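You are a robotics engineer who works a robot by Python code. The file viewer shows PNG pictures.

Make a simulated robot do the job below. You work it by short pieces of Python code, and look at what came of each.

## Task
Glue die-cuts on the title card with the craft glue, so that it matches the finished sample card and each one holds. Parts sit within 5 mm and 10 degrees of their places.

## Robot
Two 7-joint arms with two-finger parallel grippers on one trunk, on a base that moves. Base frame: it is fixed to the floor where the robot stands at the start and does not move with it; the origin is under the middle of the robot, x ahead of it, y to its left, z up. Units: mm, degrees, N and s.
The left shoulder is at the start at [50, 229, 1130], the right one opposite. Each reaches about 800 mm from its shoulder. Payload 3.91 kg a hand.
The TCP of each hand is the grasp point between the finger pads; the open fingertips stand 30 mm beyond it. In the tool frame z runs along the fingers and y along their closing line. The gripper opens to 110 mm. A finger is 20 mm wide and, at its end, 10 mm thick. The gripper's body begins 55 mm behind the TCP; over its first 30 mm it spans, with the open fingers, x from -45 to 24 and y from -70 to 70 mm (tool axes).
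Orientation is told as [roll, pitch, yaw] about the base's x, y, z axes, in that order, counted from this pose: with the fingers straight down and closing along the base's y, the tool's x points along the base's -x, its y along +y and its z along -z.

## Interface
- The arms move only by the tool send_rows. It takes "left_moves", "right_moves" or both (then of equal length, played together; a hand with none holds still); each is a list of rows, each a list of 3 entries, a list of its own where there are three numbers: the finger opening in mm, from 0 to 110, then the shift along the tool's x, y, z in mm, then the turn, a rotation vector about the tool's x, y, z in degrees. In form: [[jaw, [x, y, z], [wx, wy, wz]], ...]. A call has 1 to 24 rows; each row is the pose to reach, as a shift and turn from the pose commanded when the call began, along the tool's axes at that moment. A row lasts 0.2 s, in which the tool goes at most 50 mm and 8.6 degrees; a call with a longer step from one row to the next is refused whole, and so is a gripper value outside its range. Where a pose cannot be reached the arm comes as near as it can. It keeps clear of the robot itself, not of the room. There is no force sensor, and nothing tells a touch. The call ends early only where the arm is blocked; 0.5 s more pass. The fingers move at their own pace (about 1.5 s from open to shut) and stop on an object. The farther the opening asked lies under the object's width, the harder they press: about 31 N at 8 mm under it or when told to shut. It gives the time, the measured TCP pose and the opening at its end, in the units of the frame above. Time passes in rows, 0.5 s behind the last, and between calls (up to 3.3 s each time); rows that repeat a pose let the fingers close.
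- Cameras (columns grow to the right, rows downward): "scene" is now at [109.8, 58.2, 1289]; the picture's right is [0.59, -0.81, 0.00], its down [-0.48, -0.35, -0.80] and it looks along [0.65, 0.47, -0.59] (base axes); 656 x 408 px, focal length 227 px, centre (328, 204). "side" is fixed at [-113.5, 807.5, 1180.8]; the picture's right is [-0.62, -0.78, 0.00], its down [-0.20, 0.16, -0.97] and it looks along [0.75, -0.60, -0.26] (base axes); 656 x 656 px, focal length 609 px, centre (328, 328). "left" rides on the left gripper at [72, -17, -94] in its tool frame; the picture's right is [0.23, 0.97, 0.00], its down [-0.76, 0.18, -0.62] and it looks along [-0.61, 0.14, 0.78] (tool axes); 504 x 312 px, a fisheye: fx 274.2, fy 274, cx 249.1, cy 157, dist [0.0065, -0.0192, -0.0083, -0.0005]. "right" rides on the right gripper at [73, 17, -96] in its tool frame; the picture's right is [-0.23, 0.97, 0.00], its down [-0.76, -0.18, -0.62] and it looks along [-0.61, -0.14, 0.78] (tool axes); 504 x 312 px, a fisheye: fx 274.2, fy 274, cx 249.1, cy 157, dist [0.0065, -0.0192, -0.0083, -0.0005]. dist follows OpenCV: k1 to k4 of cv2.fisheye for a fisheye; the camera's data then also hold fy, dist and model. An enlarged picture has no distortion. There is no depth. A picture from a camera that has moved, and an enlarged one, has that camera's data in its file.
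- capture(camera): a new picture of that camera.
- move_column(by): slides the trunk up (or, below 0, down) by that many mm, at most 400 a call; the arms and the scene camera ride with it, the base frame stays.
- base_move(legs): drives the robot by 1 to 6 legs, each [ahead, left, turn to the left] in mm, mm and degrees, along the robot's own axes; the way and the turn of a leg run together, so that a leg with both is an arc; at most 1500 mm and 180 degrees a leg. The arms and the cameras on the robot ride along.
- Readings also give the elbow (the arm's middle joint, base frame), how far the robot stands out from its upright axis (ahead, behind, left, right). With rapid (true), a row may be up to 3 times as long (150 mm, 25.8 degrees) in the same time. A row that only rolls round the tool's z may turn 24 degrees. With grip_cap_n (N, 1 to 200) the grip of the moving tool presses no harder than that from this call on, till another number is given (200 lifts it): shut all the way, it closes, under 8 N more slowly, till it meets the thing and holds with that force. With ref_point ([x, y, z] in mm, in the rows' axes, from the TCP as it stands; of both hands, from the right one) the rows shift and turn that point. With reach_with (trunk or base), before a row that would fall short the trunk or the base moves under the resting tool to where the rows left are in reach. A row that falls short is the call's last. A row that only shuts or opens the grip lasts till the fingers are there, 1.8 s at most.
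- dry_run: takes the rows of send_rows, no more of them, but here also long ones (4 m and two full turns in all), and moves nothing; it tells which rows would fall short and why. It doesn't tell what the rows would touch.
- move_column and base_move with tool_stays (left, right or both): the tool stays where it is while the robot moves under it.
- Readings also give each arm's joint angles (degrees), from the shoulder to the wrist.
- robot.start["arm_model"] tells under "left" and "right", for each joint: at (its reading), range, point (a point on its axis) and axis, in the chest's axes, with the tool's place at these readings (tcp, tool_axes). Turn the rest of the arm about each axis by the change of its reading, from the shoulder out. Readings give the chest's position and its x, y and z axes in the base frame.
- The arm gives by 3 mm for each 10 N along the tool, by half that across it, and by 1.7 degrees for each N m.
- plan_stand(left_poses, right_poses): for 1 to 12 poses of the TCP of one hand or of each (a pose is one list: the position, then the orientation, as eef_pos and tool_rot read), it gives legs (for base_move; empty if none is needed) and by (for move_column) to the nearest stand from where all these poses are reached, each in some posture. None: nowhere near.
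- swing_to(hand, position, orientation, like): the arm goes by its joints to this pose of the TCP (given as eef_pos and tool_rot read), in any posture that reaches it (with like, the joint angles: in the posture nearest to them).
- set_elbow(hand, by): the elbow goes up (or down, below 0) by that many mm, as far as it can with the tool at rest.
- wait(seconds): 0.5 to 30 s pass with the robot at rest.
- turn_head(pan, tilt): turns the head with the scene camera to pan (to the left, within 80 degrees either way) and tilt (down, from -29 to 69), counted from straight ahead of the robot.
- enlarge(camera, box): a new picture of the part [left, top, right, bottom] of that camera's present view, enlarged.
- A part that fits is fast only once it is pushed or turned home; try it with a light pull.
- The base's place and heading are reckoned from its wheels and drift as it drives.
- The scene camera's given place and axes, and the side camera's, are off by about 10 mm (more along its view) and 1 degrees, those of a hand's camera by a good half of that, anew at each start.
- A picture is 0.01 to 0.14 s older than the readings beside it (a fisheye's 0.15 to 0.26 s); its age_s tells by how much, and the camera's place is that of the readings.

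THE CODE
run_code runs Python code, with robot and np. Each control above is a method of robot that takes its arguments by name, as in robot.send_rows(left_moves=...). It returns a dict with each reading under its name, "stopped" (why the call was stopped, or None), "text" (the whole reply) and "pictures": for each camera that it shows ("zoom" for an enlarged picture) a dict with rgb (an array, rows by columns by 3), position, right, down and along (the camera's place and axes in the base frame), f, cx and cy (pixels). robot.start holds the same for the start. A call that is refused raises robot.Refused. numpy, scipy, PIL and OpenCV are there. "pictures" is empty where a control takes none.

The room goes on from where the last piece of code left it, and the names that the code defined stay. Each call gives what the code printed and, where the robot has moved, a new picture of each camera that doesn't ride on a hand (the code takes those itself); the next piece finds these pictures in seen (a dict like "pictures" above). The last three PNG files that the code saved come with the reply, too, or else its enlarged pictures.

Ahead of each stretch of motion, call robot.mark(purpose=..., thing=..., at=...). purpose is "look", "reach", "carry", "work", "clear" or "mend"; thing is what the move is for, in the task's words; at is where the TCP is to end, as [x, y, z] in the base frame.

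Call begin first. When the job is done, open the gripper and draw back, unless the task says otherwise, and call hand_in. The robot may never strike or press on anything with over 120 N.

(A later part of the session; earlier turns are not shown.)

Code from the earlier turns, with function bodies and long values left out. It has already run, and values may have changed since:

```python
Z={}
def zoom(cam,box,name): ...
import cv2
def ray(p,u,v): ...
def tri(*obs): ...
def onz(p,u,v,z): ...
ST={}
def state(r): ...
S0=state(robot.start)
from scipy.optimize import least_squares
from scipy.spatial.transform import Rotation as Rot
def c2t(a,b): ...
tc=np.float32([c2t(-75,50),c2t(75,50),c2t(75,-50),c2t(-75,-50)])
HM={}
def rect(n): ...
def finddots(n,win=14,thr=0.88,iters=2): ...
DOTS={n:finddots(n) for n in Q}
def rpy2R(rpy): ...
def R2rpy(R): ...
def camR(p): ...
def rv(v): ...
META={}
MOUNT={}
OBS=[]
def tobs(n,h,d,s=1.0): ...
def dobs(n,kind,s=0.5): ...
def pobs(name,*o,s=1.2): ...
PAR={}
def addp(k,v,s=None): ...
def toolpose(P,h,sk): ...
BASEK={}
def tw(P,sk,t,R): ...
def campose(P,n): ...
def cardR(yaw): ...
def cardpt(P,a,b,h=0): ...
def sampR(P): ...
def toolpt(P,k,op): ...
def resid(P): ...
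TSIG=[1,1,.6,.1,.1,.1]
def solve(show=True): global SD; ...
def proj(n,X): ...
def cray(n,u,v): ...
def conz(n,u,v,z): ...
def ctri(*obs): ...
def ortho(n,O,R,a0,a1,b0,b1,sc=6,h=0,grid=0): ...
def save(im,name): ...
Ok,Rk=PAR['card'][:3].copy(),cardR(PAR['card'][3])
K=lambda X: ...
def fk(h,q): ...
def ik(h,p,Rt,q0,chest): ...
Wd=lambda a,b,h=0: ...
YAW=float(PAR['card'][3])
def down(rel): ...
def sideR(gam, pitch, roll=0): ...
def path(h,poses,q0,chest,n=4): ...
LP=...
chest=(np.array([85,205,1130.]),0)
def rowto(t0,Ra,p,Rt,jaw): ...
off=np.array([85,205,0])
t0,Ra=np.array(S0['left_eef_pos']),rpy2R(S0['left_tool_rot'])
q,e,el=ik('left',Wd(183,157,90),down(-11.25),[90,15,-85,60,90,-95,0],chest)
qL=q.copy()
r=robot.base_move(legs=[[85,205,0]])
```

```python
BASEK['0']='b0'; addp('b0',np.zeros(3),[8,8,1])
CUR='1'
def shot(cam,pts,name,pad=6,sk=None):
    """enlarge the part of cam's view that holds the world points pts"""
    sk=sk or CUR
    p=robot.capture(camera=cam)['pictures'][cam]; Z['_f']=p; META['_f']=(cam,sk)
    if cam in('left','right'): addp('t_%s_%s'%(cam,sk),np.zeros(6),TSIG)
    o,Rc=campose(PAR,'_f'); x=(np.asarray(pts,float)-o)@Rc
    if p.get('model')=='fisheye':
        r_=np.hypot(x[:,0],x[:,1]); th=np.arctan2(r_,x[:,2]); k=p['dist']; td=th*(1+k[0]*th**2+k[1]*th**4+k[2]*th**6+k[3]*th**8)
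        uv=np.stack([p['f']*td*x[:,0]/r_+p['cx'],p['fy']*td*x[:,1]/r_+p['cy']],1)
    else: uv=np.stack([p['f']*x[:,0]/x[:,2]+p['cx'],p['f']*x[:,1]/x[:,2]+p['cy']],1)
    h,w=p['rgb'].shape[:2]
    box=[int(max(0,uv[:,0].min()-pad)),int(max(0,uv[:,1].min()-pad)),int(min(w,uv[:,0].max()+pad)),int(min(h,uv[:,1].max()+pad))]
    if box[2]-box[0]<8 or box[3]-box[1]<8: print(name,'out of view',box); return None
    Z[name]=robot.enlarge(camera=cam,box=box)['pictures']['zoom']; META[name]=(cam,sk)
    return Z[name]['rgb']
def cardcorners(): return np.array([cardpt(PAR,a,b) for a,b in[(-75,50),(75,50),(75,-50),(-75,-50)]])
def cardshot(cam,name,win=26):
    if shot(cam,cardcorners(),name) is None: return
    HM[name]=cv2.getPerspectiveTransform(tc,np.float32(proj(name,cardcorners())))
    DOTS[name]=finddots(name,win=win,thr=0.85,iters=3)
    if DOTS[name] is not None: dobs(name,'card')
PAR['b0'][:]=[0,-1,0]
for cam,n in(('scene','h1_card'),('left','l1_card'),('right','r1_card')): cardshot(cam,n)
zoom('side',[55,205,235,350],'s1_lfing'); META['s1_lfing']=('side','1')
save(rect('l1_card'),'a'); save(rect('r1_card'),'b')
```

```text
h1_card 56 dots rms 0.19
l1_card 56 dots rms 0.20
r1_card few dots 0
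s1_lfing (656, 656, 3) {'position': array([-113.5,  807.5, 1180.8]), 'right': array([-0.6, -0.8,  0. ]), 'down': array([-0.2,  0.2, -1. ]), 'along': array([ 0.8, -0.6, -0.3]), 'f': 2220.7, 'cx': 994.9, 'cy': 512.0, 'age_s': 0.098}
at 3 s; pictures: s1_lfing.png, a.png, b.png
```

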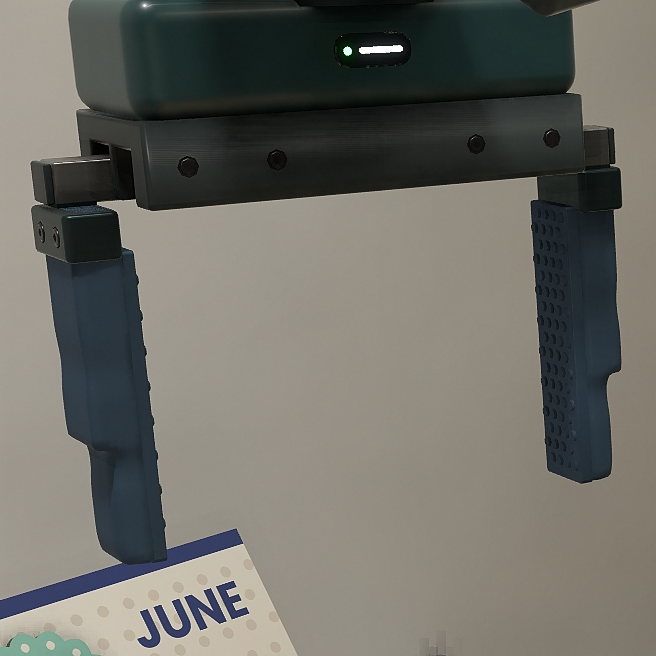

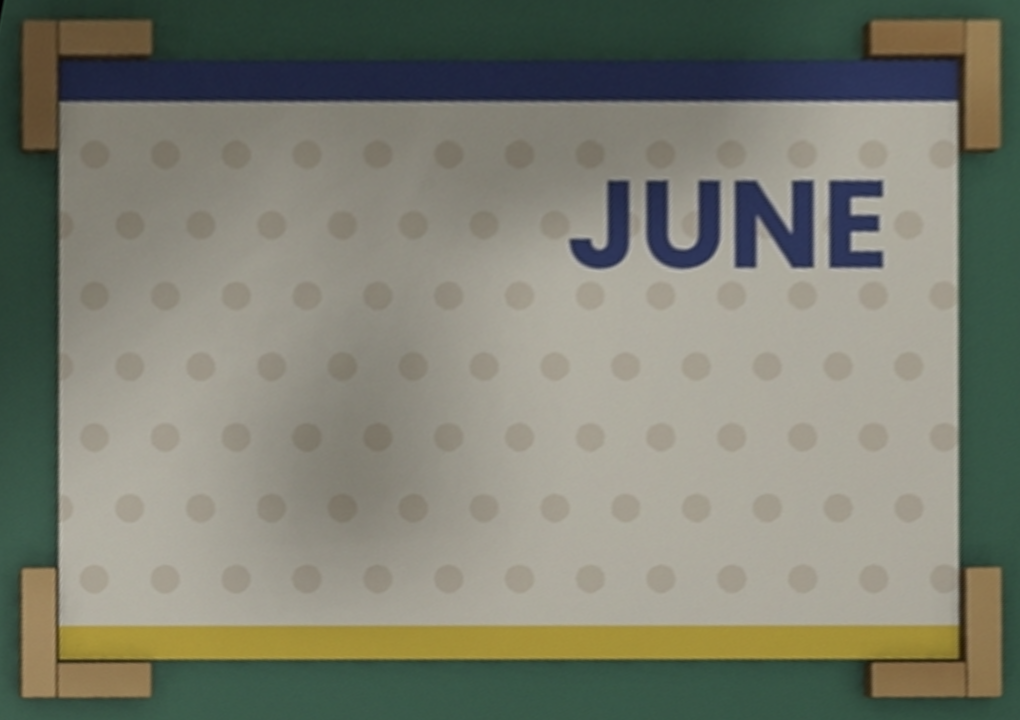

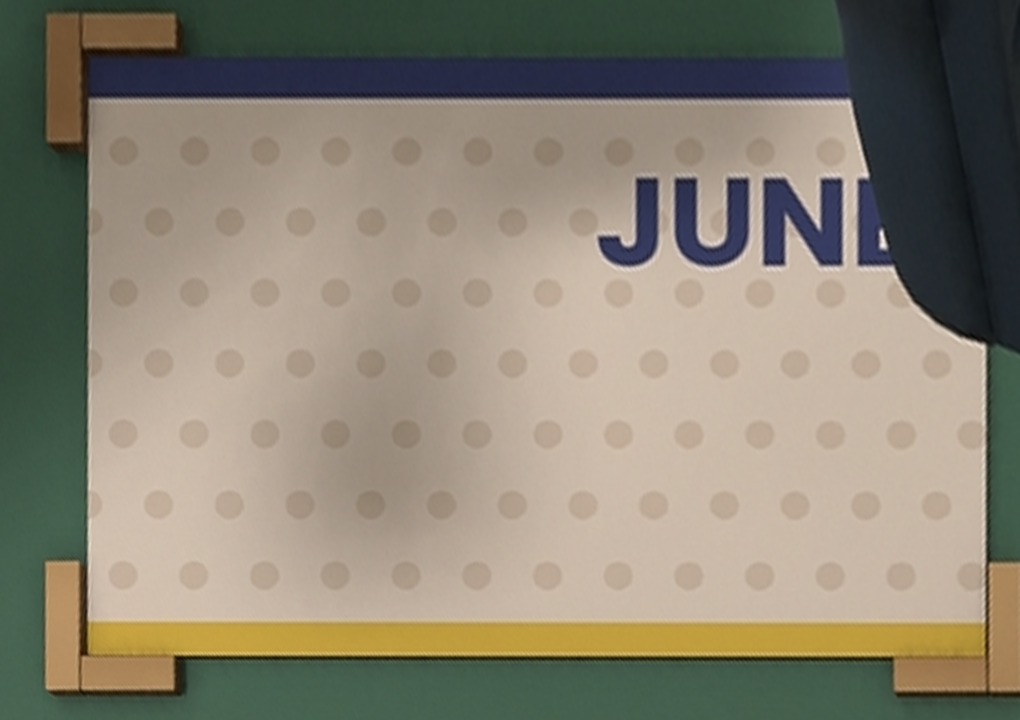

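```python
def norm(im):
    g=im.astype(np.float32).mean(2); return cv2.GaussianBlur(g,(0,0),1.5)
REF=rect('s_card')
def coarse(n,win=55):
    a=np.log(norm(rect(n))+20); b=np.log(norm(REF)+20)
    a-=cv2.GaussianBlur(a,(0,0),20); b-=cv2.GaussianBlur(b,(0,0),20)
    m=cv2.matchTemplate(a,b[win:-win,win:-win],cv2.TM_CCORR); j,i=np.unravel_index(m.argmax(),m.shape)
    HM[n]=HM[n]@np.array([[1,0,i-win],[0,1,j-win],[0,0,1.]]); return (i-win)/6,(j-win)/6
def redo(n,c=True):
    OBS[:]=[o for o in OBS if not(o[0]==n and o[1]=='card')]
    HM[n]=cv2.getPerspectiveTransform(tc,np.float32(proj(n,cardcorners())))
    if c: print('coarse',coarse(n))
    DOTS[n]=finddots(n,win=14,thr=0.8,iters=3)
    if DOTS[n] is not None: dobs(n,'card')
for n in('h1_card','l1_card','r1_card'): redo(n)
tobs('s1_lfing','left',{'s+2':(188,166),'s+1':(277,159),'s-1':(476,143),'s-2':(552,138),'p--':(547,469),'p+-':(582,483),'p++':(164,561)})
addp('h_1',np.zeros(6),[1.5,1.5,.5,.05,.05,.1]); addp('h_0',np.zeros(6),[1.5,1.5,.5,.05,.05,.1])
solve()
print(Z['h1_card']['position'],Z['l1_card']['position'],Z['r1_card']['position'])
```

```text
coarse (np.float64(2.5), np.float64(0.6666666666666666))
h1_card 69 dots rms 0.21
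coarse (np.float64(4.0), np.float64(-0.5))
l1_card 69 dots rms 0.24
coarse (np.float64(4.666666666666667), np.float64(-0.5))
r1_card 62 dots rms 0.16
rms 0.37852544296978263
c_side [6.646, 4.427, 3.938, -0.337, 0.219, 0.472] +- [1.4, 0.9, 0.93, 0.07, 0.1, 0.06]
c_scene [2.613, -1.521, -4.568, 1.01, -0.32, -0.288] +- [1.38, 1.01, 1.09, 0.08, 0.11, 0.08]
c_left [-9.176, -3.7, -17.041, 0.041, 0.182, -0.34] +- [0.17, 0.36, 0.37, 0.1, 0.08, 0.08]
c_right [3.124, -2.48, -2.098, 0.291, 0.378, 0.218] +- [0.17, 0.34, 0.36, 0.11, 0.08, 0.08]
screw [23.192, 25.149, 45.834, -64.15] +- [0.25, 0.08, 0.1, 0.35]
pad [9.697, 0.893, 30.004] +- [0.17, 0.2, 0.3]
card [444.307, 442.127, 806.187, 20.947] +- [0.82, 0.74, 0.52, 0.1]
scale [1.016, 1.017] +- [0.0, 0.0]
sample [719.182, 547.394, 884.161, -0.019, -60.068, 21.023] +- [0.88, 0.96, 0.72, 0.15, 0.2, 0.15]
t_left_0 [0.575, -0.019, -0.035, 0.017, 0.004, 0.035] +- [0.76, 0.7, 0.35, 0.06, 0.08, 0.08]
t_right_0 [-0.219, -0.12, 0.221, 0.017, 0.015, -0.024] +- [0.75, 0.7, 0.41, 0.06, 0.08, 0.08]
p_tip [512.477, 265.115, 903.297] +- [0.95, 0.83, 0.62]
p_camlens [568.441, 533.544, 818.589] +- [0.92, 0.84, 0.67]
p_doily [656.497, 327.335, 818.07] +- [1.02, 0.94, 0.76]
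p_htip [618.404, 374.542, 818.156] +- [0.98, 0.9, 0.73]
p_b1 [574.396, 410.787, 818.477] +- [0.9, 0.84, 0.67]
p_b2 [566.551, 430.745, 818.314] +- [0.9, 0.84, 0.66]
p_b3 [641.597, 459.727, 818.026] +- [0.92, 0.9, 0.71]
p_b4 [648.835, 439.482, 818.513] +- [0.93, 0.91, 0.71]
b0 [0.788, -2.505, -0.128] +- [1.21, 1.14, 0.09]
t_left_1 [-0.004, -0.232, -0.42, 0.022, -0.017, 0.013] +- [0.79, 0.73, 0.4, 0.06, 0.08, 0.08]
t_right_1 [-0.308, 0.459, 0.225, 0.02, 0.009, -0.001] +- [0.8, 0.74, 0.48, 0.08, 0.09, 0.08]
h_1 [0.684, -0.405, 0.004, 0.005, -0.002, -0.017] +- [1.23, 1.2, 0.43, 0.05, 0.05, 0.09]
h_0 [-0.662, 0.345, 0.002, -0.004, -0.0, 0.021] +- [1.23, 1.19, 0.43, 0.05, 0.05, 0.09]
[ 195.   260.  1288.9] [ 346.8  559.  1148. ] [ 297.3  260.1 1156. ]
at 3 s; pictures: none, as the robot has not moved
```

```python
def refresh():
    global Ok,Rk,YAW
    Ok,Rk,YAW=PAR['card'][:3].copy(),cardR(PAR['card'][3]),float(PAR['card'][3])
refresh()
CMD={h:toolpose(PAR,h,'1') for h in('left','right')}; JAW={'left':110.,'right':110.}
def plan(h,wps,v=40,w=7.5,n=None,smooth=.12,start=None,ease=True):
    """dense poses through waypoints (p,R,jaw), corners rounded"""
    p0,Ra=start[:2] if start else CMD[h]; j0=start[2] if start else JAW[h]
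    Ps=[p0]+[np.array(x[0],float) for x in wps]; Rs_=[Ra]+[x[1] for x in wps]; Js=[j0]+[x[2] for x in wps]
    L=[max(np.linalg.norm(Ps[i+1]-Ps[i])/v,Rot.from_matrix(Rs_[i].T@Rs_[i+1]).magnitude()*180/np.pi/w,1e-3) for i in range(len(wps))]
    T=np.r_[0,np.cumsum(L)]; tot=T[-1]
    n=n or int(np.ceil(tot+(1 if ease else 0)))
    sp=np.ones(n)
    if ease and n>=3: sp[0]=.6; sp[-1]=.4
    s=np.cumsum(sp)/sp.sum()*tot
    def at(x):
        i=min(np.searchsorted(T,x,side='right')-1,len(L)-1); f=(x-T[i])/L[i]
        return Ps[i]+(Ps[i+1]-Ps[i])*f,Rs_[i]@Rot.from_rotvec(Rot.from_matrix(Rs_[i].T@Rs_[i+1]).as_rotvec()*f).as_matrix(),Js[i+1]
    out=[]
    for x in s:
        d=min(smooth*tot,x,max(tot-x,0)); q=[at(x+d*k) for k in np.linspace(-1,1,7)]
        out.append((np.mean([a[0] for a in q],0),Rot.from_matrix(np.array([a[1] for a in q])).mean().as_matrix(),at(min(x,tot)-1e-9)[2]))
    return out
def rows(h,seq): return [rowto(*CMD[h],p,R,j) for p,R,j in seq]
NST=[1]
def note(r):
    global CUR
    NST[0]+=1; CUR=str(NST[0]); ST[CUR]=state(r)
    print('t',r['t'],'stopped',r['stopped'],'state',CUR)
    for h in('left','right'):
        e=np.array(r[h+'_eef_pos'])-CMD[h][0]; a=Rot.from_matrix(rpy2R(r[h+'_tool_rot'])@CMD[h][1].T).as_rotvec(degrees=True)
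        print(' ',h,'at',K(r[h+'_eef_pos']),'read-cmd',e,a,'open',r[h+'_opening'],'q',r[h+'_joint angles'],'elbow',K(r[h+'_elbow']).round(0))
def go(left=None,right=None,**kw):
    sq={h:list(s) for h,s in(('left',left),('right',right)) if s}
    n=max(len(s) for s in sq.values())
    for s in sq.values(): s+=[s[-1]]*(n-len(s))
    k=int(np.ceil(n/np.ceil(n/24)))
    for i in range(0,n,k):
        r=robot.send_rows(**{h+'_moves':rows(h,s[i:i+k]) for h,s in sq.items()},**kw)
        for h,s in sq.items(): e=s[i:i+k][-1]; CMD[h]=(e[0],e[1]); JAW[h]=e[2]
        note(r)
        if r['stopped']: print(r['text']); raise RuntimeError('stopped')
    return r
def hull(h,jaw):
    sg=1 if h=='right' else -1
    S=[((81,18*sg,-113.6),21),((60,10*sg,-122),8),((0,0,-120),42),((0,0,-190),62)]
    for y in(-1,1):
        for x in(-6,6):
            for z in(26,0,-25): S.append(((x,y*(jaw/2+5),z),6))
        for x in(-40,19):
            for z in(-60,-95): S.append(((x,y*65,z),6))
    return np.array([s[0] for s in S],float),np.array([s[1] for s in S],float)
def clear(h,seq,bottle=True):
    mt=mb=1e9
    for p,R,j in seq:
        c,r_=hull(h,j); X=(p+c@R.T-Ok)@Rk
        d=np.stack([X[:,0]-274,-113-X[:,1],X[:,2]+4.8],1); dt=np.linalg.norm(np.maximum(d,0),axis=1)-r_
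        mt=min(mt,dt.min())
        db=np.hypot(np.hypot(X[:,0]-BOT[0],X[:,1]-BOT[1])-15,np.maximum(X[:,2]-97,0))-r_; mb=min(mb,db.min())
    return round(mt,1),round(mb,1)
BOT=K(PAR['p_tip']); print('bottle',BOT)
HT=-4.8; GH=34; ZC=12; AL=15; GAM=15
Rg=sideR(GAM,AL); pg=Wd(BOT[0],BOT[1],HT+GH)-Rg[:,2]*ZC
pre=pg-Rg[:,2]*60
seqR=plan('right',[(pre-Rg[:,2]*25+[0,0,75],sideR(GAM+15,AL+12),64),(pre,Rg,64)])
print(len(seqR),clear('right',seqR),clear('right',[(pg,Rg,64)]),K(pre))
print(robot.dry_run(right_moves=rows('right',seqR+[(pg,Rg,64)]))['text'])
full=[(pre,Rg,64),(pg,Rg,64),(pg+[0,0,80],Rg,64)]
for sg in(1,-1):
    print(sg,robot.dry_run(right_moves=rows('right',[seqR[7]]+full+[(Wd(150,-20,130),sideR(20,15,90*sg),64),(Wd(50,-10,90),sideR(25,15,179*sg),64),(Wd(-55,10,70),sideR(25,15,179*sg),64)]))['text'])
```

```text
bottle [189.7   0.4  97.1]
17 (np.float64(34.1), np.float64(35.6)) (np.float64(18.6), np.float64(17.3)) [256.9 -17.6  47.8]
every row is in reach
1 every row is in reach
-1 every row is in reach
at 3 s; pictures: scene, side
```

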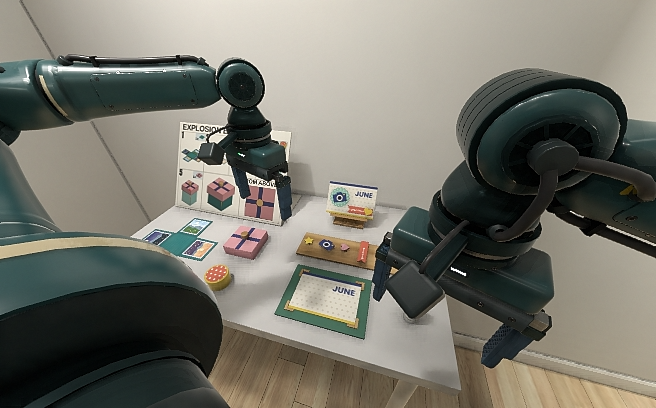

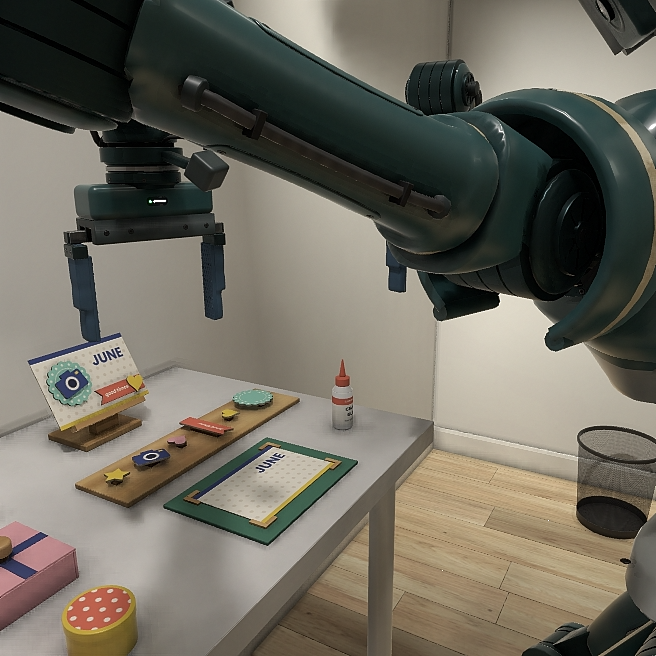

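```python
robot.mark(purpose='reach',thing='craft glue',at=[float(x) for x in pg])
r=go(right=seqR)
```

```text
t 7.7 stopped None state 2
  left at [-134.3   22.5  249.3] read-cmd [-0.1  0.3  0.6] [ 0.1  0.  -0. ] open 110.0 q [0.6, 109.3, 11.4, 120.6, 112.7, -90.0, 32.4] elbow [-366. -171.  430.]
  right at [255.  -18.9  47. ] read-cmd [-1.9  1.3 -0.8] [0.1 0.2 0.5] open 64.9 q [91.0, 26.4, -137.4, 88.2, -142.3, -43.9, -144.2] elbow [ 549. -236.  312.]
at 8 s; pictures: scene, side
```

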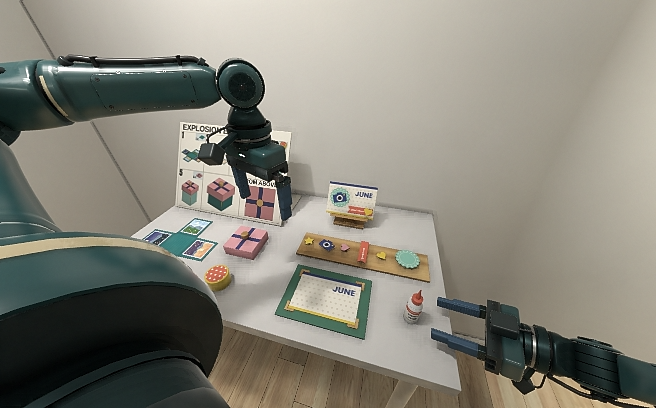

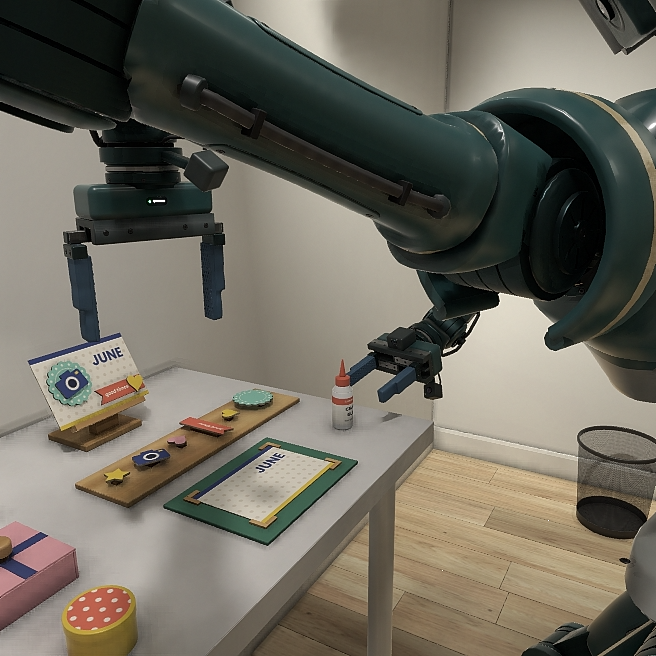

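```python
def overlay(n,h,extra=()):
    im=Z[n]['rgb'].copy(); sk=META[n][1]; addp('t_%s_%s'%(h,sk),np.zeros(6),TSIG); t,R=toolpose(PAR,h,sk)
    for k in('s+2','s+1','s-1','s-2','p++','p+-','p-+','p--'):
        u,v=proj(n,t+R@toolpt(PAR,k,ST[sk][h+'_opening']))
        if abs(u)<5e3 and abs(v)<5e3: cv2.circle(im,(int(round(u)),int(round(v))),2,(255,255,0),-1)
    for X in extra:
        u,v=proj(n,X); cv2.circle(im,(int(round(u)),int(round(v))),2,(0,255,255),-1)
    return im
bp=[Wd(BOT[0],BOT[1],97.1),Wd(BOT[0],BOT[1],HT)]
pts=[Wd(170,20,100),Wd(170,-30,-10),Wd(330,-70,60),Wd(300,40,80)]
shot('scene',pts,'h2'); shot('side',pts,'s2'); shot('right',[Wd(190,-60,0),Wd(190,60,0),Wd(190,0,110)],'r2')
for n,f in(('h2','a'),('s2','b'),('r2','c')): save(overlay(n,'right',bp),f)
```

```text
at 8 s; pictures: a.png, b.png, c.png
```

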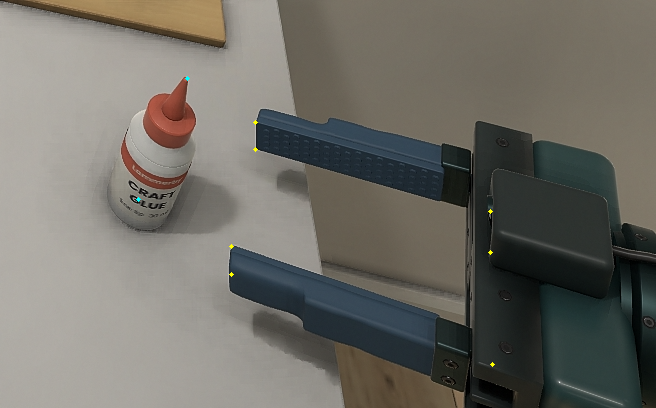

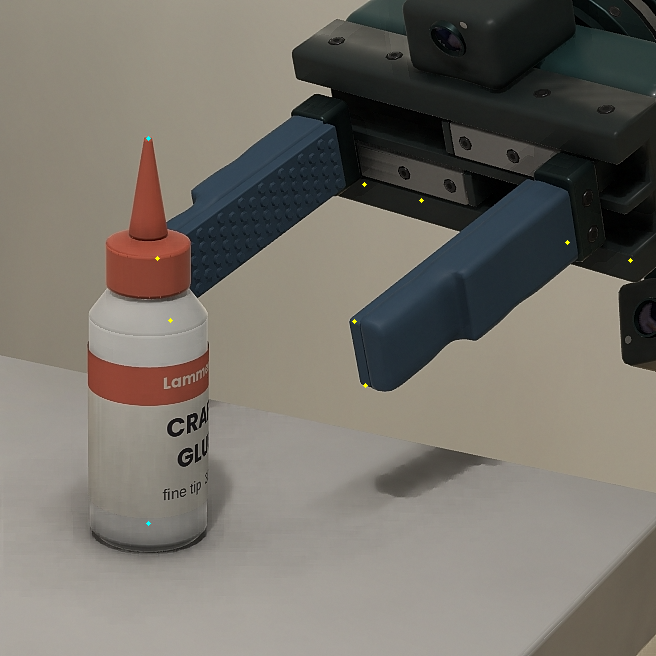

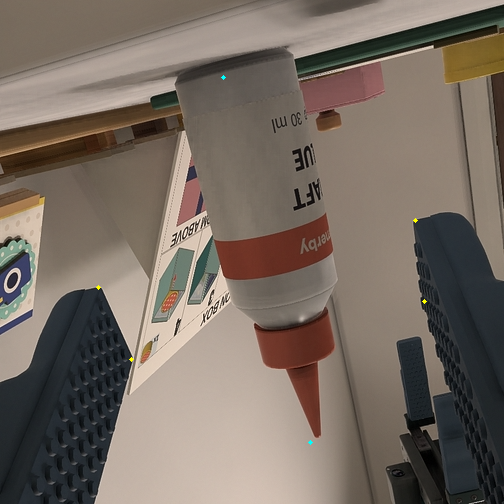

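```python
def toolpt(P,k,op):
    if k[0] in 'sm': s=P['screw']; return np.array([s[0]*(1 if k[0]=='s' else -1),(1 if k[1]=='+' else -1)*s[int(k[2])],s[3]])
    p=P['pad']; return np.array([p[0]*(1 if k[1]=='+' else -1),(op/2+p[1])*(1 if k[2]=='+' else -1),p[2]])
tobs('s2','right',{'m-2':(336,41),'m-1':(394,56),'m+1':(543,93),'m+2':(606,109)},.6)
tobs('h2','right',{'m-2':(502,143),'m+1':(505,295),'m+2':(506,349)},.6)
pobs('tip',('r2',317,437),('h2',186,78),('s2',148,138))
addp('h_2',np.zeros(6),[1.5,1.5,.5,.05,.05,.1])
TSIG=[1.3,1.3,.6,.12,.12,.2]
solve(False); refresh(); BOT=K(PAR['p_tip'])
for k in('t_right_2','h_2','card','p_tip'): print(k,PAR[k].round(2),SD[k].round(2).tolist())
t,R=toolpose(PAR,'right','2'); print('est-cmd',t-CMD['right'][0],Rot.from_matrix(R@CMD['right'][1].T).as_rotvec(degrees=True).round(2).tolist(),BOT)
print('tip in tool',R.T@(PAR['p_tip']-t),'base in tool',R.T@(Wd(BOT[0],BOT[1],HT)-t))
save(overlay('r2','right',[PAR['p_tip'],Wd(BOT[0],BOT[1],HT)]),'a')
```

```text
rms 0.39012618299341056
t_right_2 [ 1.1 -0.4 -0.1  0.1  0.  -0.1] [0.92, 0.86, 0.42, 0.13, 0.11, 0.16]
h_2 [ 0.2 -0.2  0.1 -0.  -0.   0. ] [1.07, 1.06, 0.48, 0.05, 0.05, 0.09]
card [443.9 442.3 806.2  20.9] [0.86, 0.77, 0.46, 0.12]
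p_tip [511.8 265.4 903.4] [0.88, 0.81, 0.49]
est-cmd [-0.7  0.8 -0.9] [0.19, 0.24, 0.38] [189.5   0.2  97.2]
tip in tool [-66.3  -0.3  53.9] base in tool [32.3 -0.7 79.9]
at 8 s; pictures: a.png
```

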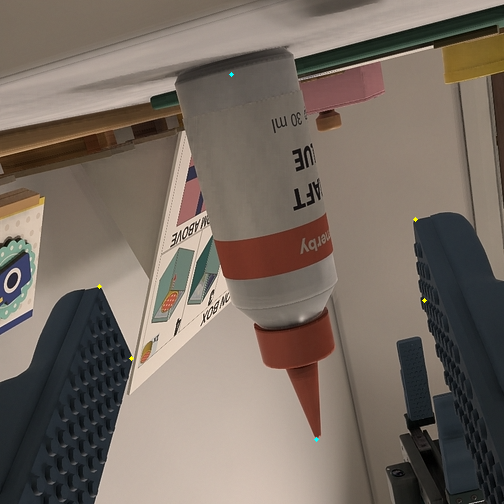

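```python
CMD['right']=toolpose(PAR,'right','2')
DOI=K(PAR['p_doily']); print(DOI)
Rd=down(-11.7); ph=Wd(DOI[0],DOI[1],110)
robot.mark(purpose='reach',thing='doily die-cut',at=[float(x) for x in Wd(DOI[0],DOI[1],39.7)])
r=robot.swing_to(hand='left',position=[float(x) for x in ph],orientation=[float(x) for x in R2rpy(Rd)],like=[86,21,-87,67,85,-91,54])
CMD['left']=(ph,Rd); note(r)
```

```text
[183.1 157.   11.9]
t 11.2 stopped None state 3
  left at [183.1 155.9 110.6] read-cmd [-1.1 -0.4  0.6] [ 0.3 -0.1  0.3] open 110.0 q [85.8, 21.6, -85.7, 66.9, 85.1, -91.0, 54.7] elbow [-82.  17. 295.]
  right at [256.1 -17.   47.8] read-cmd [0.5 0.3 0.9] [-0.2 -0.1 -0.3] open 64.9 q [91.8, 27.3, -136.6, 89.5, -143.3, -43.0, -142.9] elbow [ 548. -241.  312.]
at 11 s; pictures: scene, side
```

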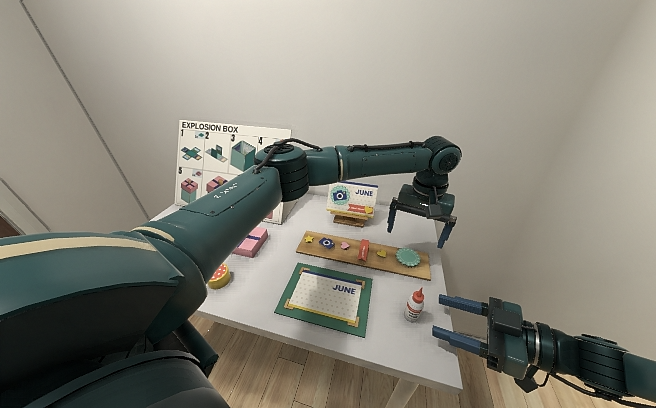

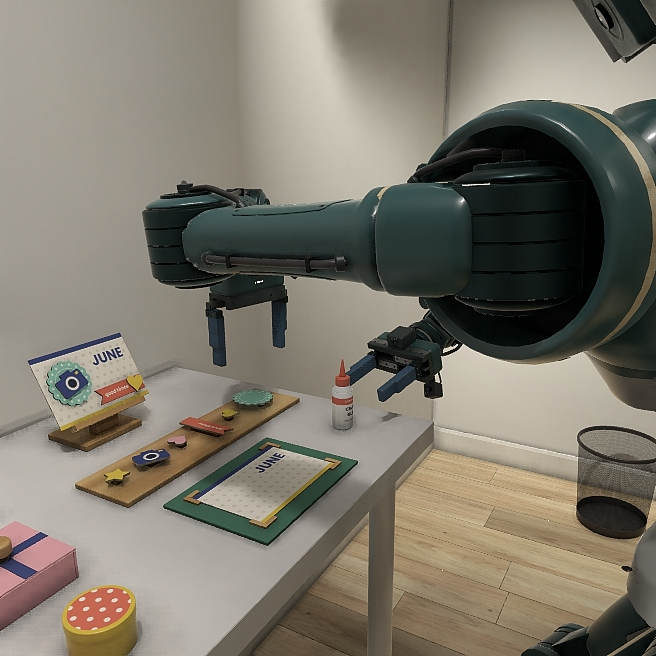

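```python
CMD['right']=(pre,Rg)
r=robot.capture(camera='left'); print(r['text'])
save(cv2.resize(r['pictures']['left']['rgb'],None,fx=2,fy=2,interpolation=cv2.INTER_CUBIC),'a')
print(r['pictures']['left']['position'],ST['3']['chest position'],ST['2']['chest position'])
```

```text
taken
[ 588.8  301.2 1010. ] [85.4, 201.6, 1122.4] [85.2, 202.2, 1130.8]
at 11 s; pictures: a.png
```

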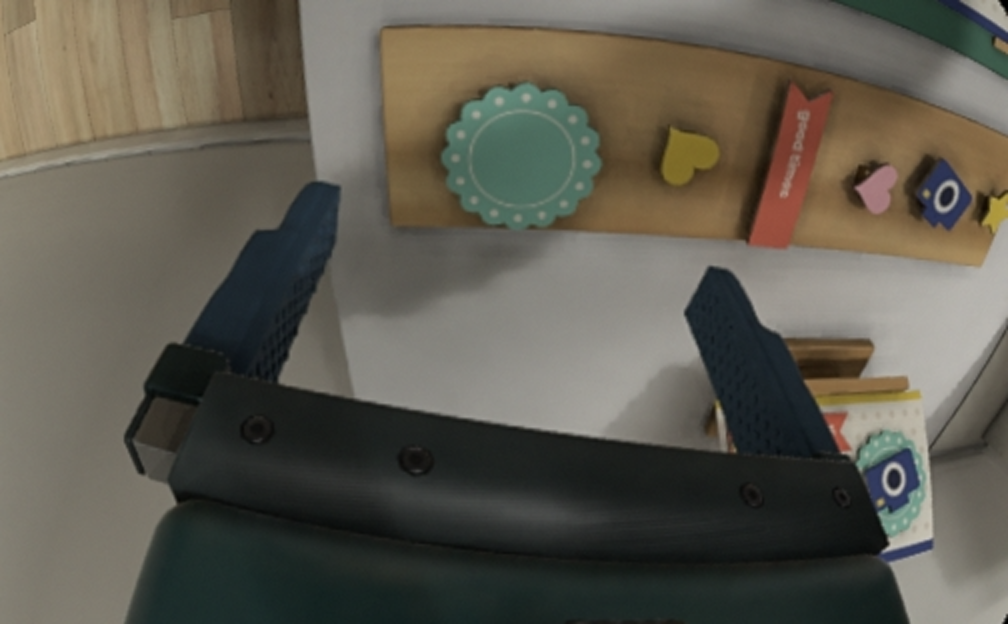

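```python
def ring(c,R,ph0,rad=26.2,n=16): return np.array([c+R@np.array([rad*np.cos(a),rad*np.sin(a),0]) for a in np.radians(ph0+22.5*np.arange(n))])
def doilydots(n,c,R,ph0):
    """pixel places of the doily's 16 white dots, from a predicted pose"""
    sc=8; im=ortho(n,c,R,-40,40,-40,40,sc).astype(np.float32); g=cv2.GaussianBlur(im[...,0],(0,0),2)
    y,x=np.mgrid[-20:21,-20:21]; T=cv2.GaussianBlur((np.hypot(x,y)<1.75*sc).astype(np.float32),(0,0),2.5)
    m=np.pad(cv2.matchTemplate(g,T,cv2.TM_CCOEFF_NORMED),20)
    L=ring(np.zeros(3),np.eye(3),ph0); px=np.round((L[:,0]+40)*sc).astype(int); py=np.round((40-L[:,1])*sc).astype(int)
    w=32; acc=sum(np.maximum(m[b-w:b+w+1,a-w:a+w+1],0)**2 for a,b in zip(px,py)); j,i=np.unravel_index(acc.argmax(),acc.shape)
    out={}
    for k,(a,b) in enumerate(zip(px+i-w,py+j-w)):
        q=m[b-10:b+11,a-10:a+11]; jj,ii=np.unravel_index(q.argmax(),q.shape)
        if q[jj,ii]<0.75 or not(0<ii<20 and 0<jj<20): continue
        dx=0.5*(q[jj,ii-1]-q[jj,ii+1])/(q[jj,ii-1]-2*q[jj,ii]+q[jj,ii+1]); dy=0.5*(q[jj-1,ii]-q[jj+1,ii])/(q[jj-1,ii]-2*q[jj,ii]+q[jj+1,ii])
        out[k]=proj(n,c+R@np.array([(a-10+ii+dx)/sc-40,40-(b-10+jj+dy)/sc,0]))
    return out
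cD=PAR['p_doily']
shot('left',ring(cD,Rk,0,36),'l3_d'); shot('scene',ring(cD,Rk,0,36),'h3_d')
shot('left',[Wd(45,105,12),Wd(45,195,12),Wd(130,105,12),Wd(130,195,12)],'l3_b')
addp('h_3',np.zeros(6),[1.5,1.5,.5,.05,.05,.1])
for n in('s_p1','h_tray2','l3_d','h3_d'):
    d=doilydots(n,cD,Rk,-0.5); print(n,len(d))
    for k in d:
        if k%2==0: pobs('dd%d'%k,(n,*d[k]),s=.6)
cardshot('scene','h3_card'); redo('h3_card')
t,R=toolpose(PAR,'left','3'); pts=[t+R@np.array(q) for q in[(25,65,-75),(25,-65,-75),(-15,65,35),(-15,-65,35),(15,65,35),(15,-65,35)]]
shot('side',pts,'s3'); shot('scene',pts,'h3')
save(overlay('s3','left'),'a'); save(overlay('h3','left'),'b')
save(cv2.resize(Z['l3_b']['rgb'],None,fx=2,fy=2,interpolation=cv2.INTER_CUBIC),'c')
```

```text
s_p1 16
h_tray2 16
l3_d 16
h3_d 16
h3_card 56 dots rms 0.17
coarse (np.float64(-0.3333333333333333), np.float64(0.16666666666666666))
h3_card 60 dots rms 0.18
at 11 s; pictures: a.png, b.png, c.png
```

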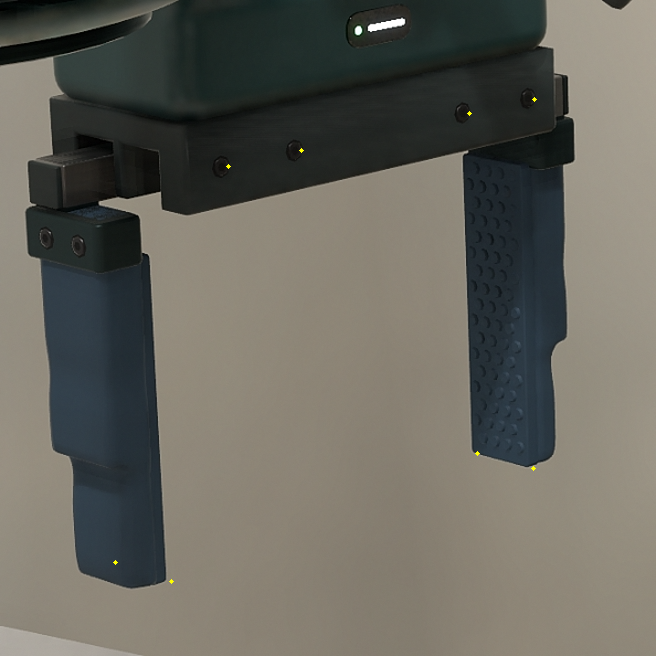

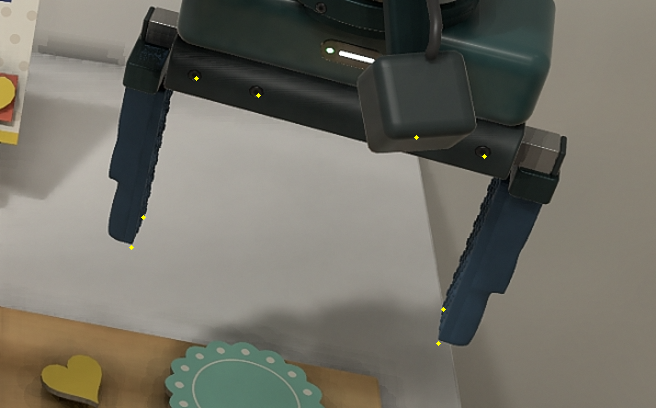

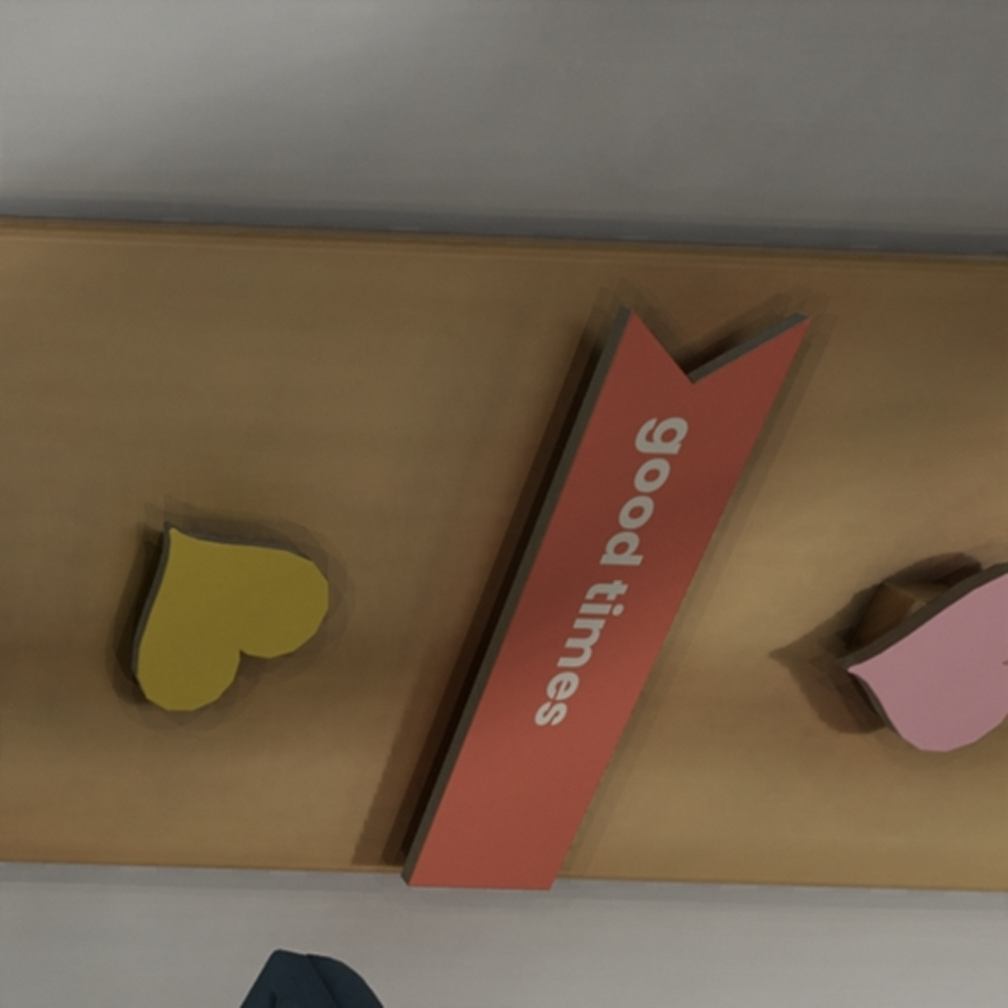

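```python
tobs('s3','left',{'s+2':(221,167),'s+1':(294,151),'s-1':(462,113),'s-2':(528,99),'p--':(472,453),'p+-':(529,467),'p++':(165,581)},.8)
tobs('h3','left',{'s+2':(195,76),'s+1':(257,92),'s-2':(484,153)},.8)
f=lambda u,v:('l3_b',(u-.5)/2,(v-.5)/2)
pobs('b1',f(634,312),s=.8);pobs('b2',f(811,319),s=.8);pobs('b3',f(550,889),s=.8);pobs('b4',f(409,885),s=.8);pobs('htip',f(172,527),s=1)
solve(False); refresh()
def est(h,sk=None):
    sk=sk or CUR; t,R=toolpose(PAR,h,sk); print(h,'est',K(t).round(2).tolist(),'est-cmd',(t-CMD[h][0]).round(2).tolist(),Rot.from_matrix(R@CMD[h][1].T).as_rotvec(degrees=True).round(2).tolist()); return t,R
t,R=est('left')
D=np.array([K(PAR['p_dd%d'%k]) for k in range(0,16,2)]); print(D.round(2).tolist(),D.mean(0).round(2).tolist())
print('phase',np.mean([(np.degrees(np.arctan2(*(d-D.mean(0))[[1,0]]))-45*i+180)%360-180 for i,d in enumerate(D)]))
for k in('b1','b2','b3','b4','htip','camlens','tip'): print(k,K(PAR['p_'+k]).round(2).tolist())
print(PAR['card'],PAR['pad'].round(2).tolist(),PAR['screw'].round(2).tolist(),PAR['t_left_3'].round(2).tolist())
```

```text
rms 0.3986160277673935
left est [183.55, 157.51, 110.15] est-cmd [0.07, -0.22, 0.28] [0.09, -0.01, 0.27]
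[[209.06, 156.65, 12.34], [201.42, 175.21, 12.34], [182.94, 183.03, 12.38], [164.41, 175.39, 12.38], [156.54, 156.95, 12.37], [164.19, 138.44, 12.32], [182.65, 130.53, 12.34], [201.19, 138.15, 12.33]] [182.8, 156.79, 12.35]
phase -0.3348194082286007
b1 [75.79, 110.33, 12.34]
b2 [54.2, 110.19, 12.3]
b3 [53.79, 190.02, 12.23]
b4 [75.61, 189.93, 12.46]
htip [125.09, 137.92, 12.26]
camlens [-40.95, 148.54, 12.46]
tip [189.67, 0.18, 97.15]
[443.3 442.3 806.4  21. ] [9.67, 0.96, 29.97] [22.98, 25.21, 45.95, -64.2] [1.16, 0.18, -0.29, -0.24, 0.13, 0.02]
at 11 s; pictures: none, as the robot has not moved
```

```python
DOI=D.mean(0); BOT=K(PAR['p_tip'])
t,R=toolpose(PAR,'left','3'); CMD['left']=(t,R)
Rd=down(-11.6); pd=Wd(DOI[0],DOI[1],39.9)
pg=Wd(BOT[0],BOT[1],HT+GH)-Rg[:,2]*ZC
sl=plan('left',[(pd,Rd,76)],n=7); sr=plan('right',[(pg,Rg,46)],n=7)
print(clear('right',sr))
robot.mark(purpose='reach',thing='doily die-cut and craft glue',at=[float(x) for x in pd])
r=go(left=sl,right=sr)
shot('left',ring(Wd(*DOI),Rk,0,48),'l4'); shot('side',np.r_[ring(Wd(*DOI),Rk,0,50),[Wd(DOI[0],DOI[1],40)]],'s4')
shot('right',[Wd(190,-40,0),Wd(190,40,0),Wd(190,0,110)],'r4')
save(overlay('l4','left',[Wd(*DOI)]),'a'); save(overlay('s4','left',[Wd(*DOI)]),'b'); save(overlay('r4','right',[PAR['p_tip']]),'c')
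```

```text
(np.float64(18.6), np.float64(6.8))
t 13.0 stopped None state 4
  left at [183.8 157.3  38.3] read-cmd [ 0.8 -0.7 -1.6] [ 0.3 -0.   0.1] open 75.9 q [78.9, 20.5, -87.2, 64.5, 80.8, -84.7, 53.6] elbow [-79.  13. 261.]
  right at [198.4  -2.9  31.3] read-cmd [-0.9  2.2 -1. ] [-0.1  0.2  0.2] open 46.3 q [86.6, 20.4, -131.7, 86.4, -140.9, -37.2, -144.5] elbow [ 523. -216.  287.]
at 13 s; pictures: scene, side, a.png, b.png, c.png
```

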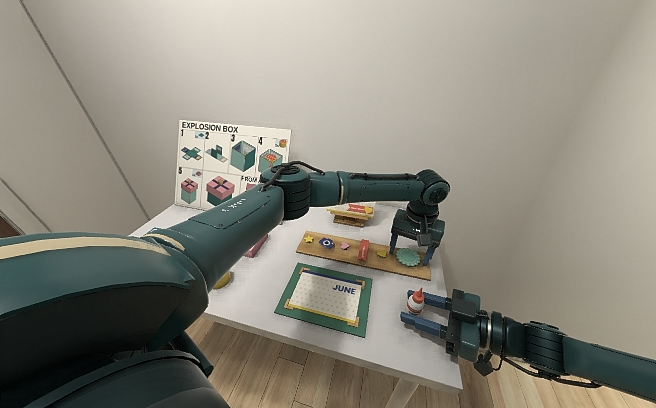

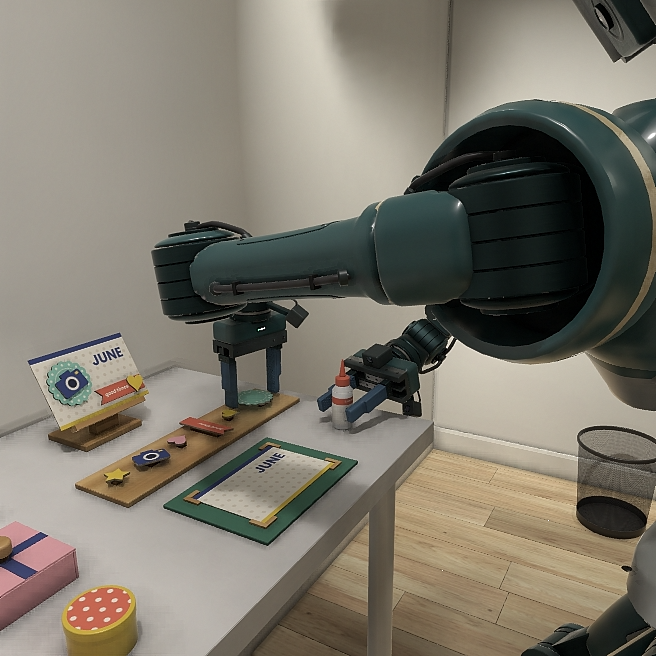

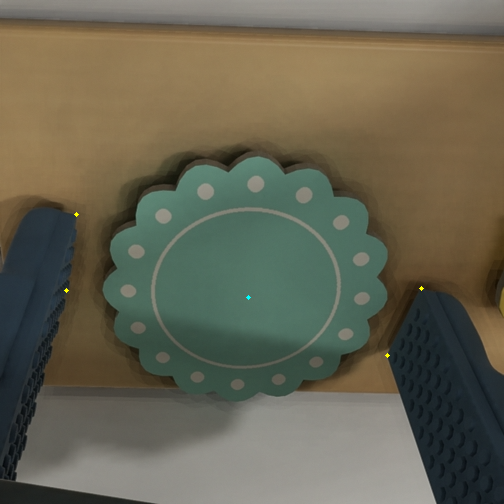

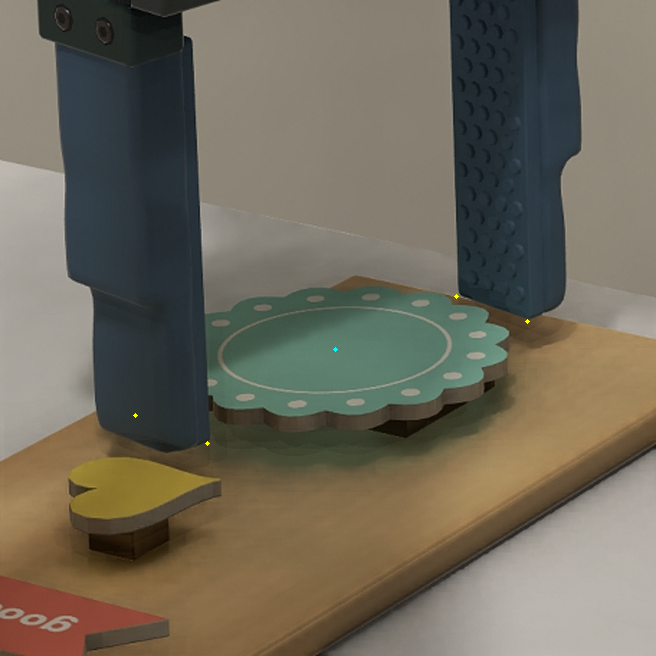

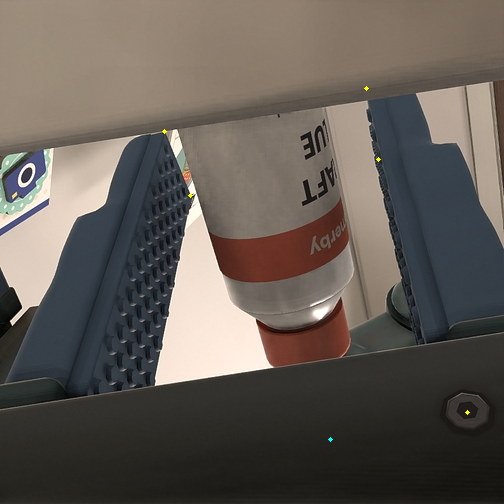

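```python
def locate(h,wobs=(),tobs_=(),sk=None,sig=(2,2,2,.25,.25,.3)):
    """refine only this hand's pose. wobs: (picture, world point, uv); tobs_: (picture, tool point, uv)"""
    sk=sk or CUR; k='t_%s_%s'%(h,sk); addp(k,np.zeros(6),TSIG)
    def f(x):
        PAR[k]=x; t,R=toolpose(PAR,h,sk)
        e=[(proj(n,X)-uv)/.7 for n,X,uv in wobs]+[(proj(n,t+R@X)-uv)/1.5 for n,X,uv in tobs_]
        return np.r_[np.concatenate(e),x/np.array(sig)]
    s=least_squares(f,PAR[k].copy(),loss='soft_l1',f_scale=2); e=f(s.x)
    print('rms %.2f'%np.sqrt((e[:-6]**2).mean()),'sd',np.sqrt(np.diag(np.linalg.inv(s.jac.T@s.jac))).round(2).tolist())
    return est(h,sk)
RD=ring(Wd(*DOI),Rk,-0.33,26.25)
d=doilydots('l4',Wd(*DOI),Rk,-.33)
t,R=locate('left',[('l4',RD[k],d[k]) for k in d])
op=ST[CUR]['left_opening']
t,R=locate('left',[('l4',RD[k],d[k]) for k in d],[('s4',toolpt(PAR,k,op),np.array(uv)) for k,uv in{'p++':(208,442),'p+-':(528,319),'p--':(458,296)}.items()])
print('doily in tool',R.T@(Wd(*DOI)-t))
p=Z['l4']; Rt=camR(p)@MOUNT['left'][1].T; print('from camera data',K(p['position']-Rt@MOUNT['left'][0]), ST[CUR]['chest position'])
p=Z['l3_d']; Rt=camR(p)@MOUNT['left'][1].T; print('from camera data 3',K(p['position']-Rt@MOUNT['left'][0]))
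save(overlay('s4','left',[Wd(*DOI)]),'b')
```

```text
rms 0.22 sd [0.13, 0.11, 0.24, 0.19, 0.19, 0.1]
left est [183.36, 156.33, 40.92] est-cmd [-0.24, -0.69, 1.02] [0.32, -0.05, 0.05]
rms 1.35 sd [0.12, 0.12, 0.2, 0.2, 0.2, 0.1]
left est [183.36, 156.63, 40.1] est-cmd [0.04, -0.58, 0.2] [0.58, -0.3, 0.07]
doily in tool [ 0.1  0.3 27.8]
from camera data [182.4 155.   38.3] [85.5, 201.5, 1122.5]
from camera data 3 [181.6 156.5 110. ]
at 13 s; pictures: b.png
```

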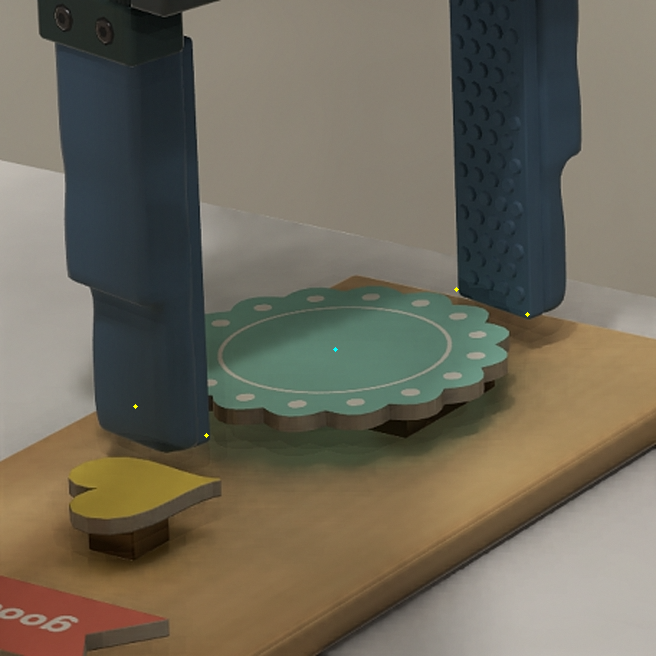

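```python
shot('left',ring(Wd(*DOI),Rk,0,48),'l4b'); shot('side',np.r_[ring(Wd(*DOI),Rk,0,50),[Wd(DOI[0],DOI[1],40)]],'s4b')
for n in('l4','l4b','s4','s4b'): print(n,{k:Z[n][k] for k in('position','f','cx','cy','age_s')})
d=doilydots('l4b',Wd(*DOI),Rk,-.33)
t,R=locate('left',[('l4b',RD[k],d[k]) for k in d])
save(overlay('s4b','left',[Wd(*DOI)]),'b')
```

```text
l4 {'position': array([587.8, 299.9, 938.4]), 'f': 701.7, 'cx': 204.5, 'cy': 368.9, 'age_s': 0.217}
l4b {'position': array([587.8, 299.9, 938.4]), 'f': 710.8, 'cx': 207.2, 'cy': 372.8, 'age_s': 0.217}
s4 {'position': array([-113.5,  807.5, 1180.8]), 'f': 5259.5, 'cx': 984.0, 'cy': -246.0, 'age_s': 0.1}
s4b {'position': array([-113.5,  807.5, 1180.8]), 'f': 5259.5, 'cx': 984.0, 'cy': -246.0, 'age_s': 0.1}
rms 0.23 sd [0.13, 0.11, 0.24, 0.19, 0.19, 0.1]
left est [183.34, 156.32, 40.96] est-cmd [-0.25, -0.67, 1.06] [0.32, -0.05, 0.06]
at 13 s; pictures: b.png
```

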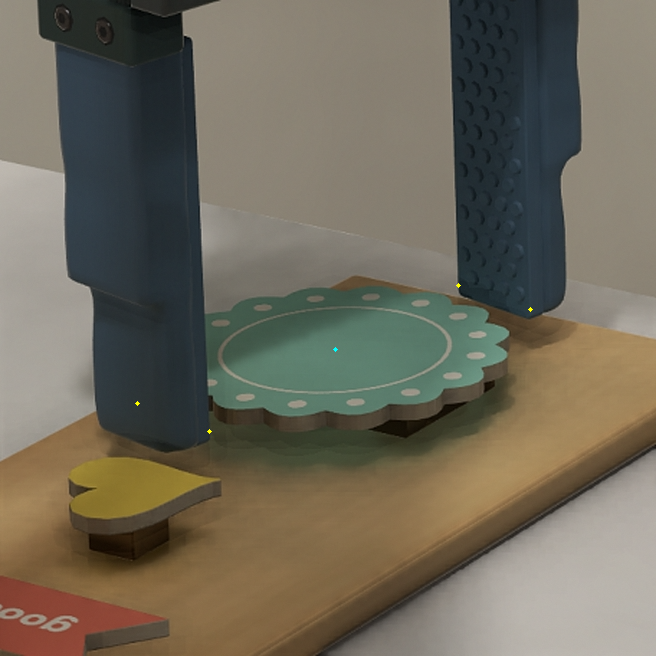

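```python
def settle(s=0.5):
    r=robot.wait(seconds=s); note(r); return r
settle()
shot('left',ring(Wd(*DOI),Rk,0,48),'l5'); shot('side',np.r_[ring(Wd(*DOI),Rk,0,50),[Wd(DOI[0],DOI[1],40)]],'s5')
d=doilydots('l5',Wd(*DOI),Rk,-.33)
t,R=locate('left',[('l5',RD[k],d[k]) for k in d]); print('doily in tool',R.T@(Wd(*DOI)-t))
save(overlay('s5','left',[Wd(*DOI)]),'b')
shot('scene',[Wd(160,30,100),Wd(160,-40,-10),Wd(300,-70,60),Wd(280,40,80)],'h5'); addp('h_'+CUR,np.zeros(6),[1.5,1.5,.5,.05,.05,.1])
save(overlay('h5','right',[PAR['p_tip']]),'c')
```

```text
t 13.5 stopped None state 5
  left at [183.9 157.2  38.6] read-cmd [ 0.8 -0.9 -1.3] [ 0.3 -0.1  0.1] open 75.9 q [78.9, 20.5, -87.2, 64.5, 80.8, -84.6, 53.7] elbow [-79.  13. 261.]
  right at [198.5  -3.1  31.3] read-cmd [-1.1  2.  -1. ] [-0.   0.2  0.1] open 46.3 q [86.6, 20.5, -131.8, 86.4, -140.9, -37.2, -144.5] elbow [ 523. -216.  287.]
rms 0.22 sd [0.13, 0.11, 0.24, 0.19, 0.19, 0.1]
left est [183.76, 156.31, 39.23] est-cmd [-0.11, -1.07, -0.67] [0.31, -0.12, 0.07]
doily in tool [-0.2  0.9 26.9]
at 14 s; pictures: scene, side, b.png, c.png
```

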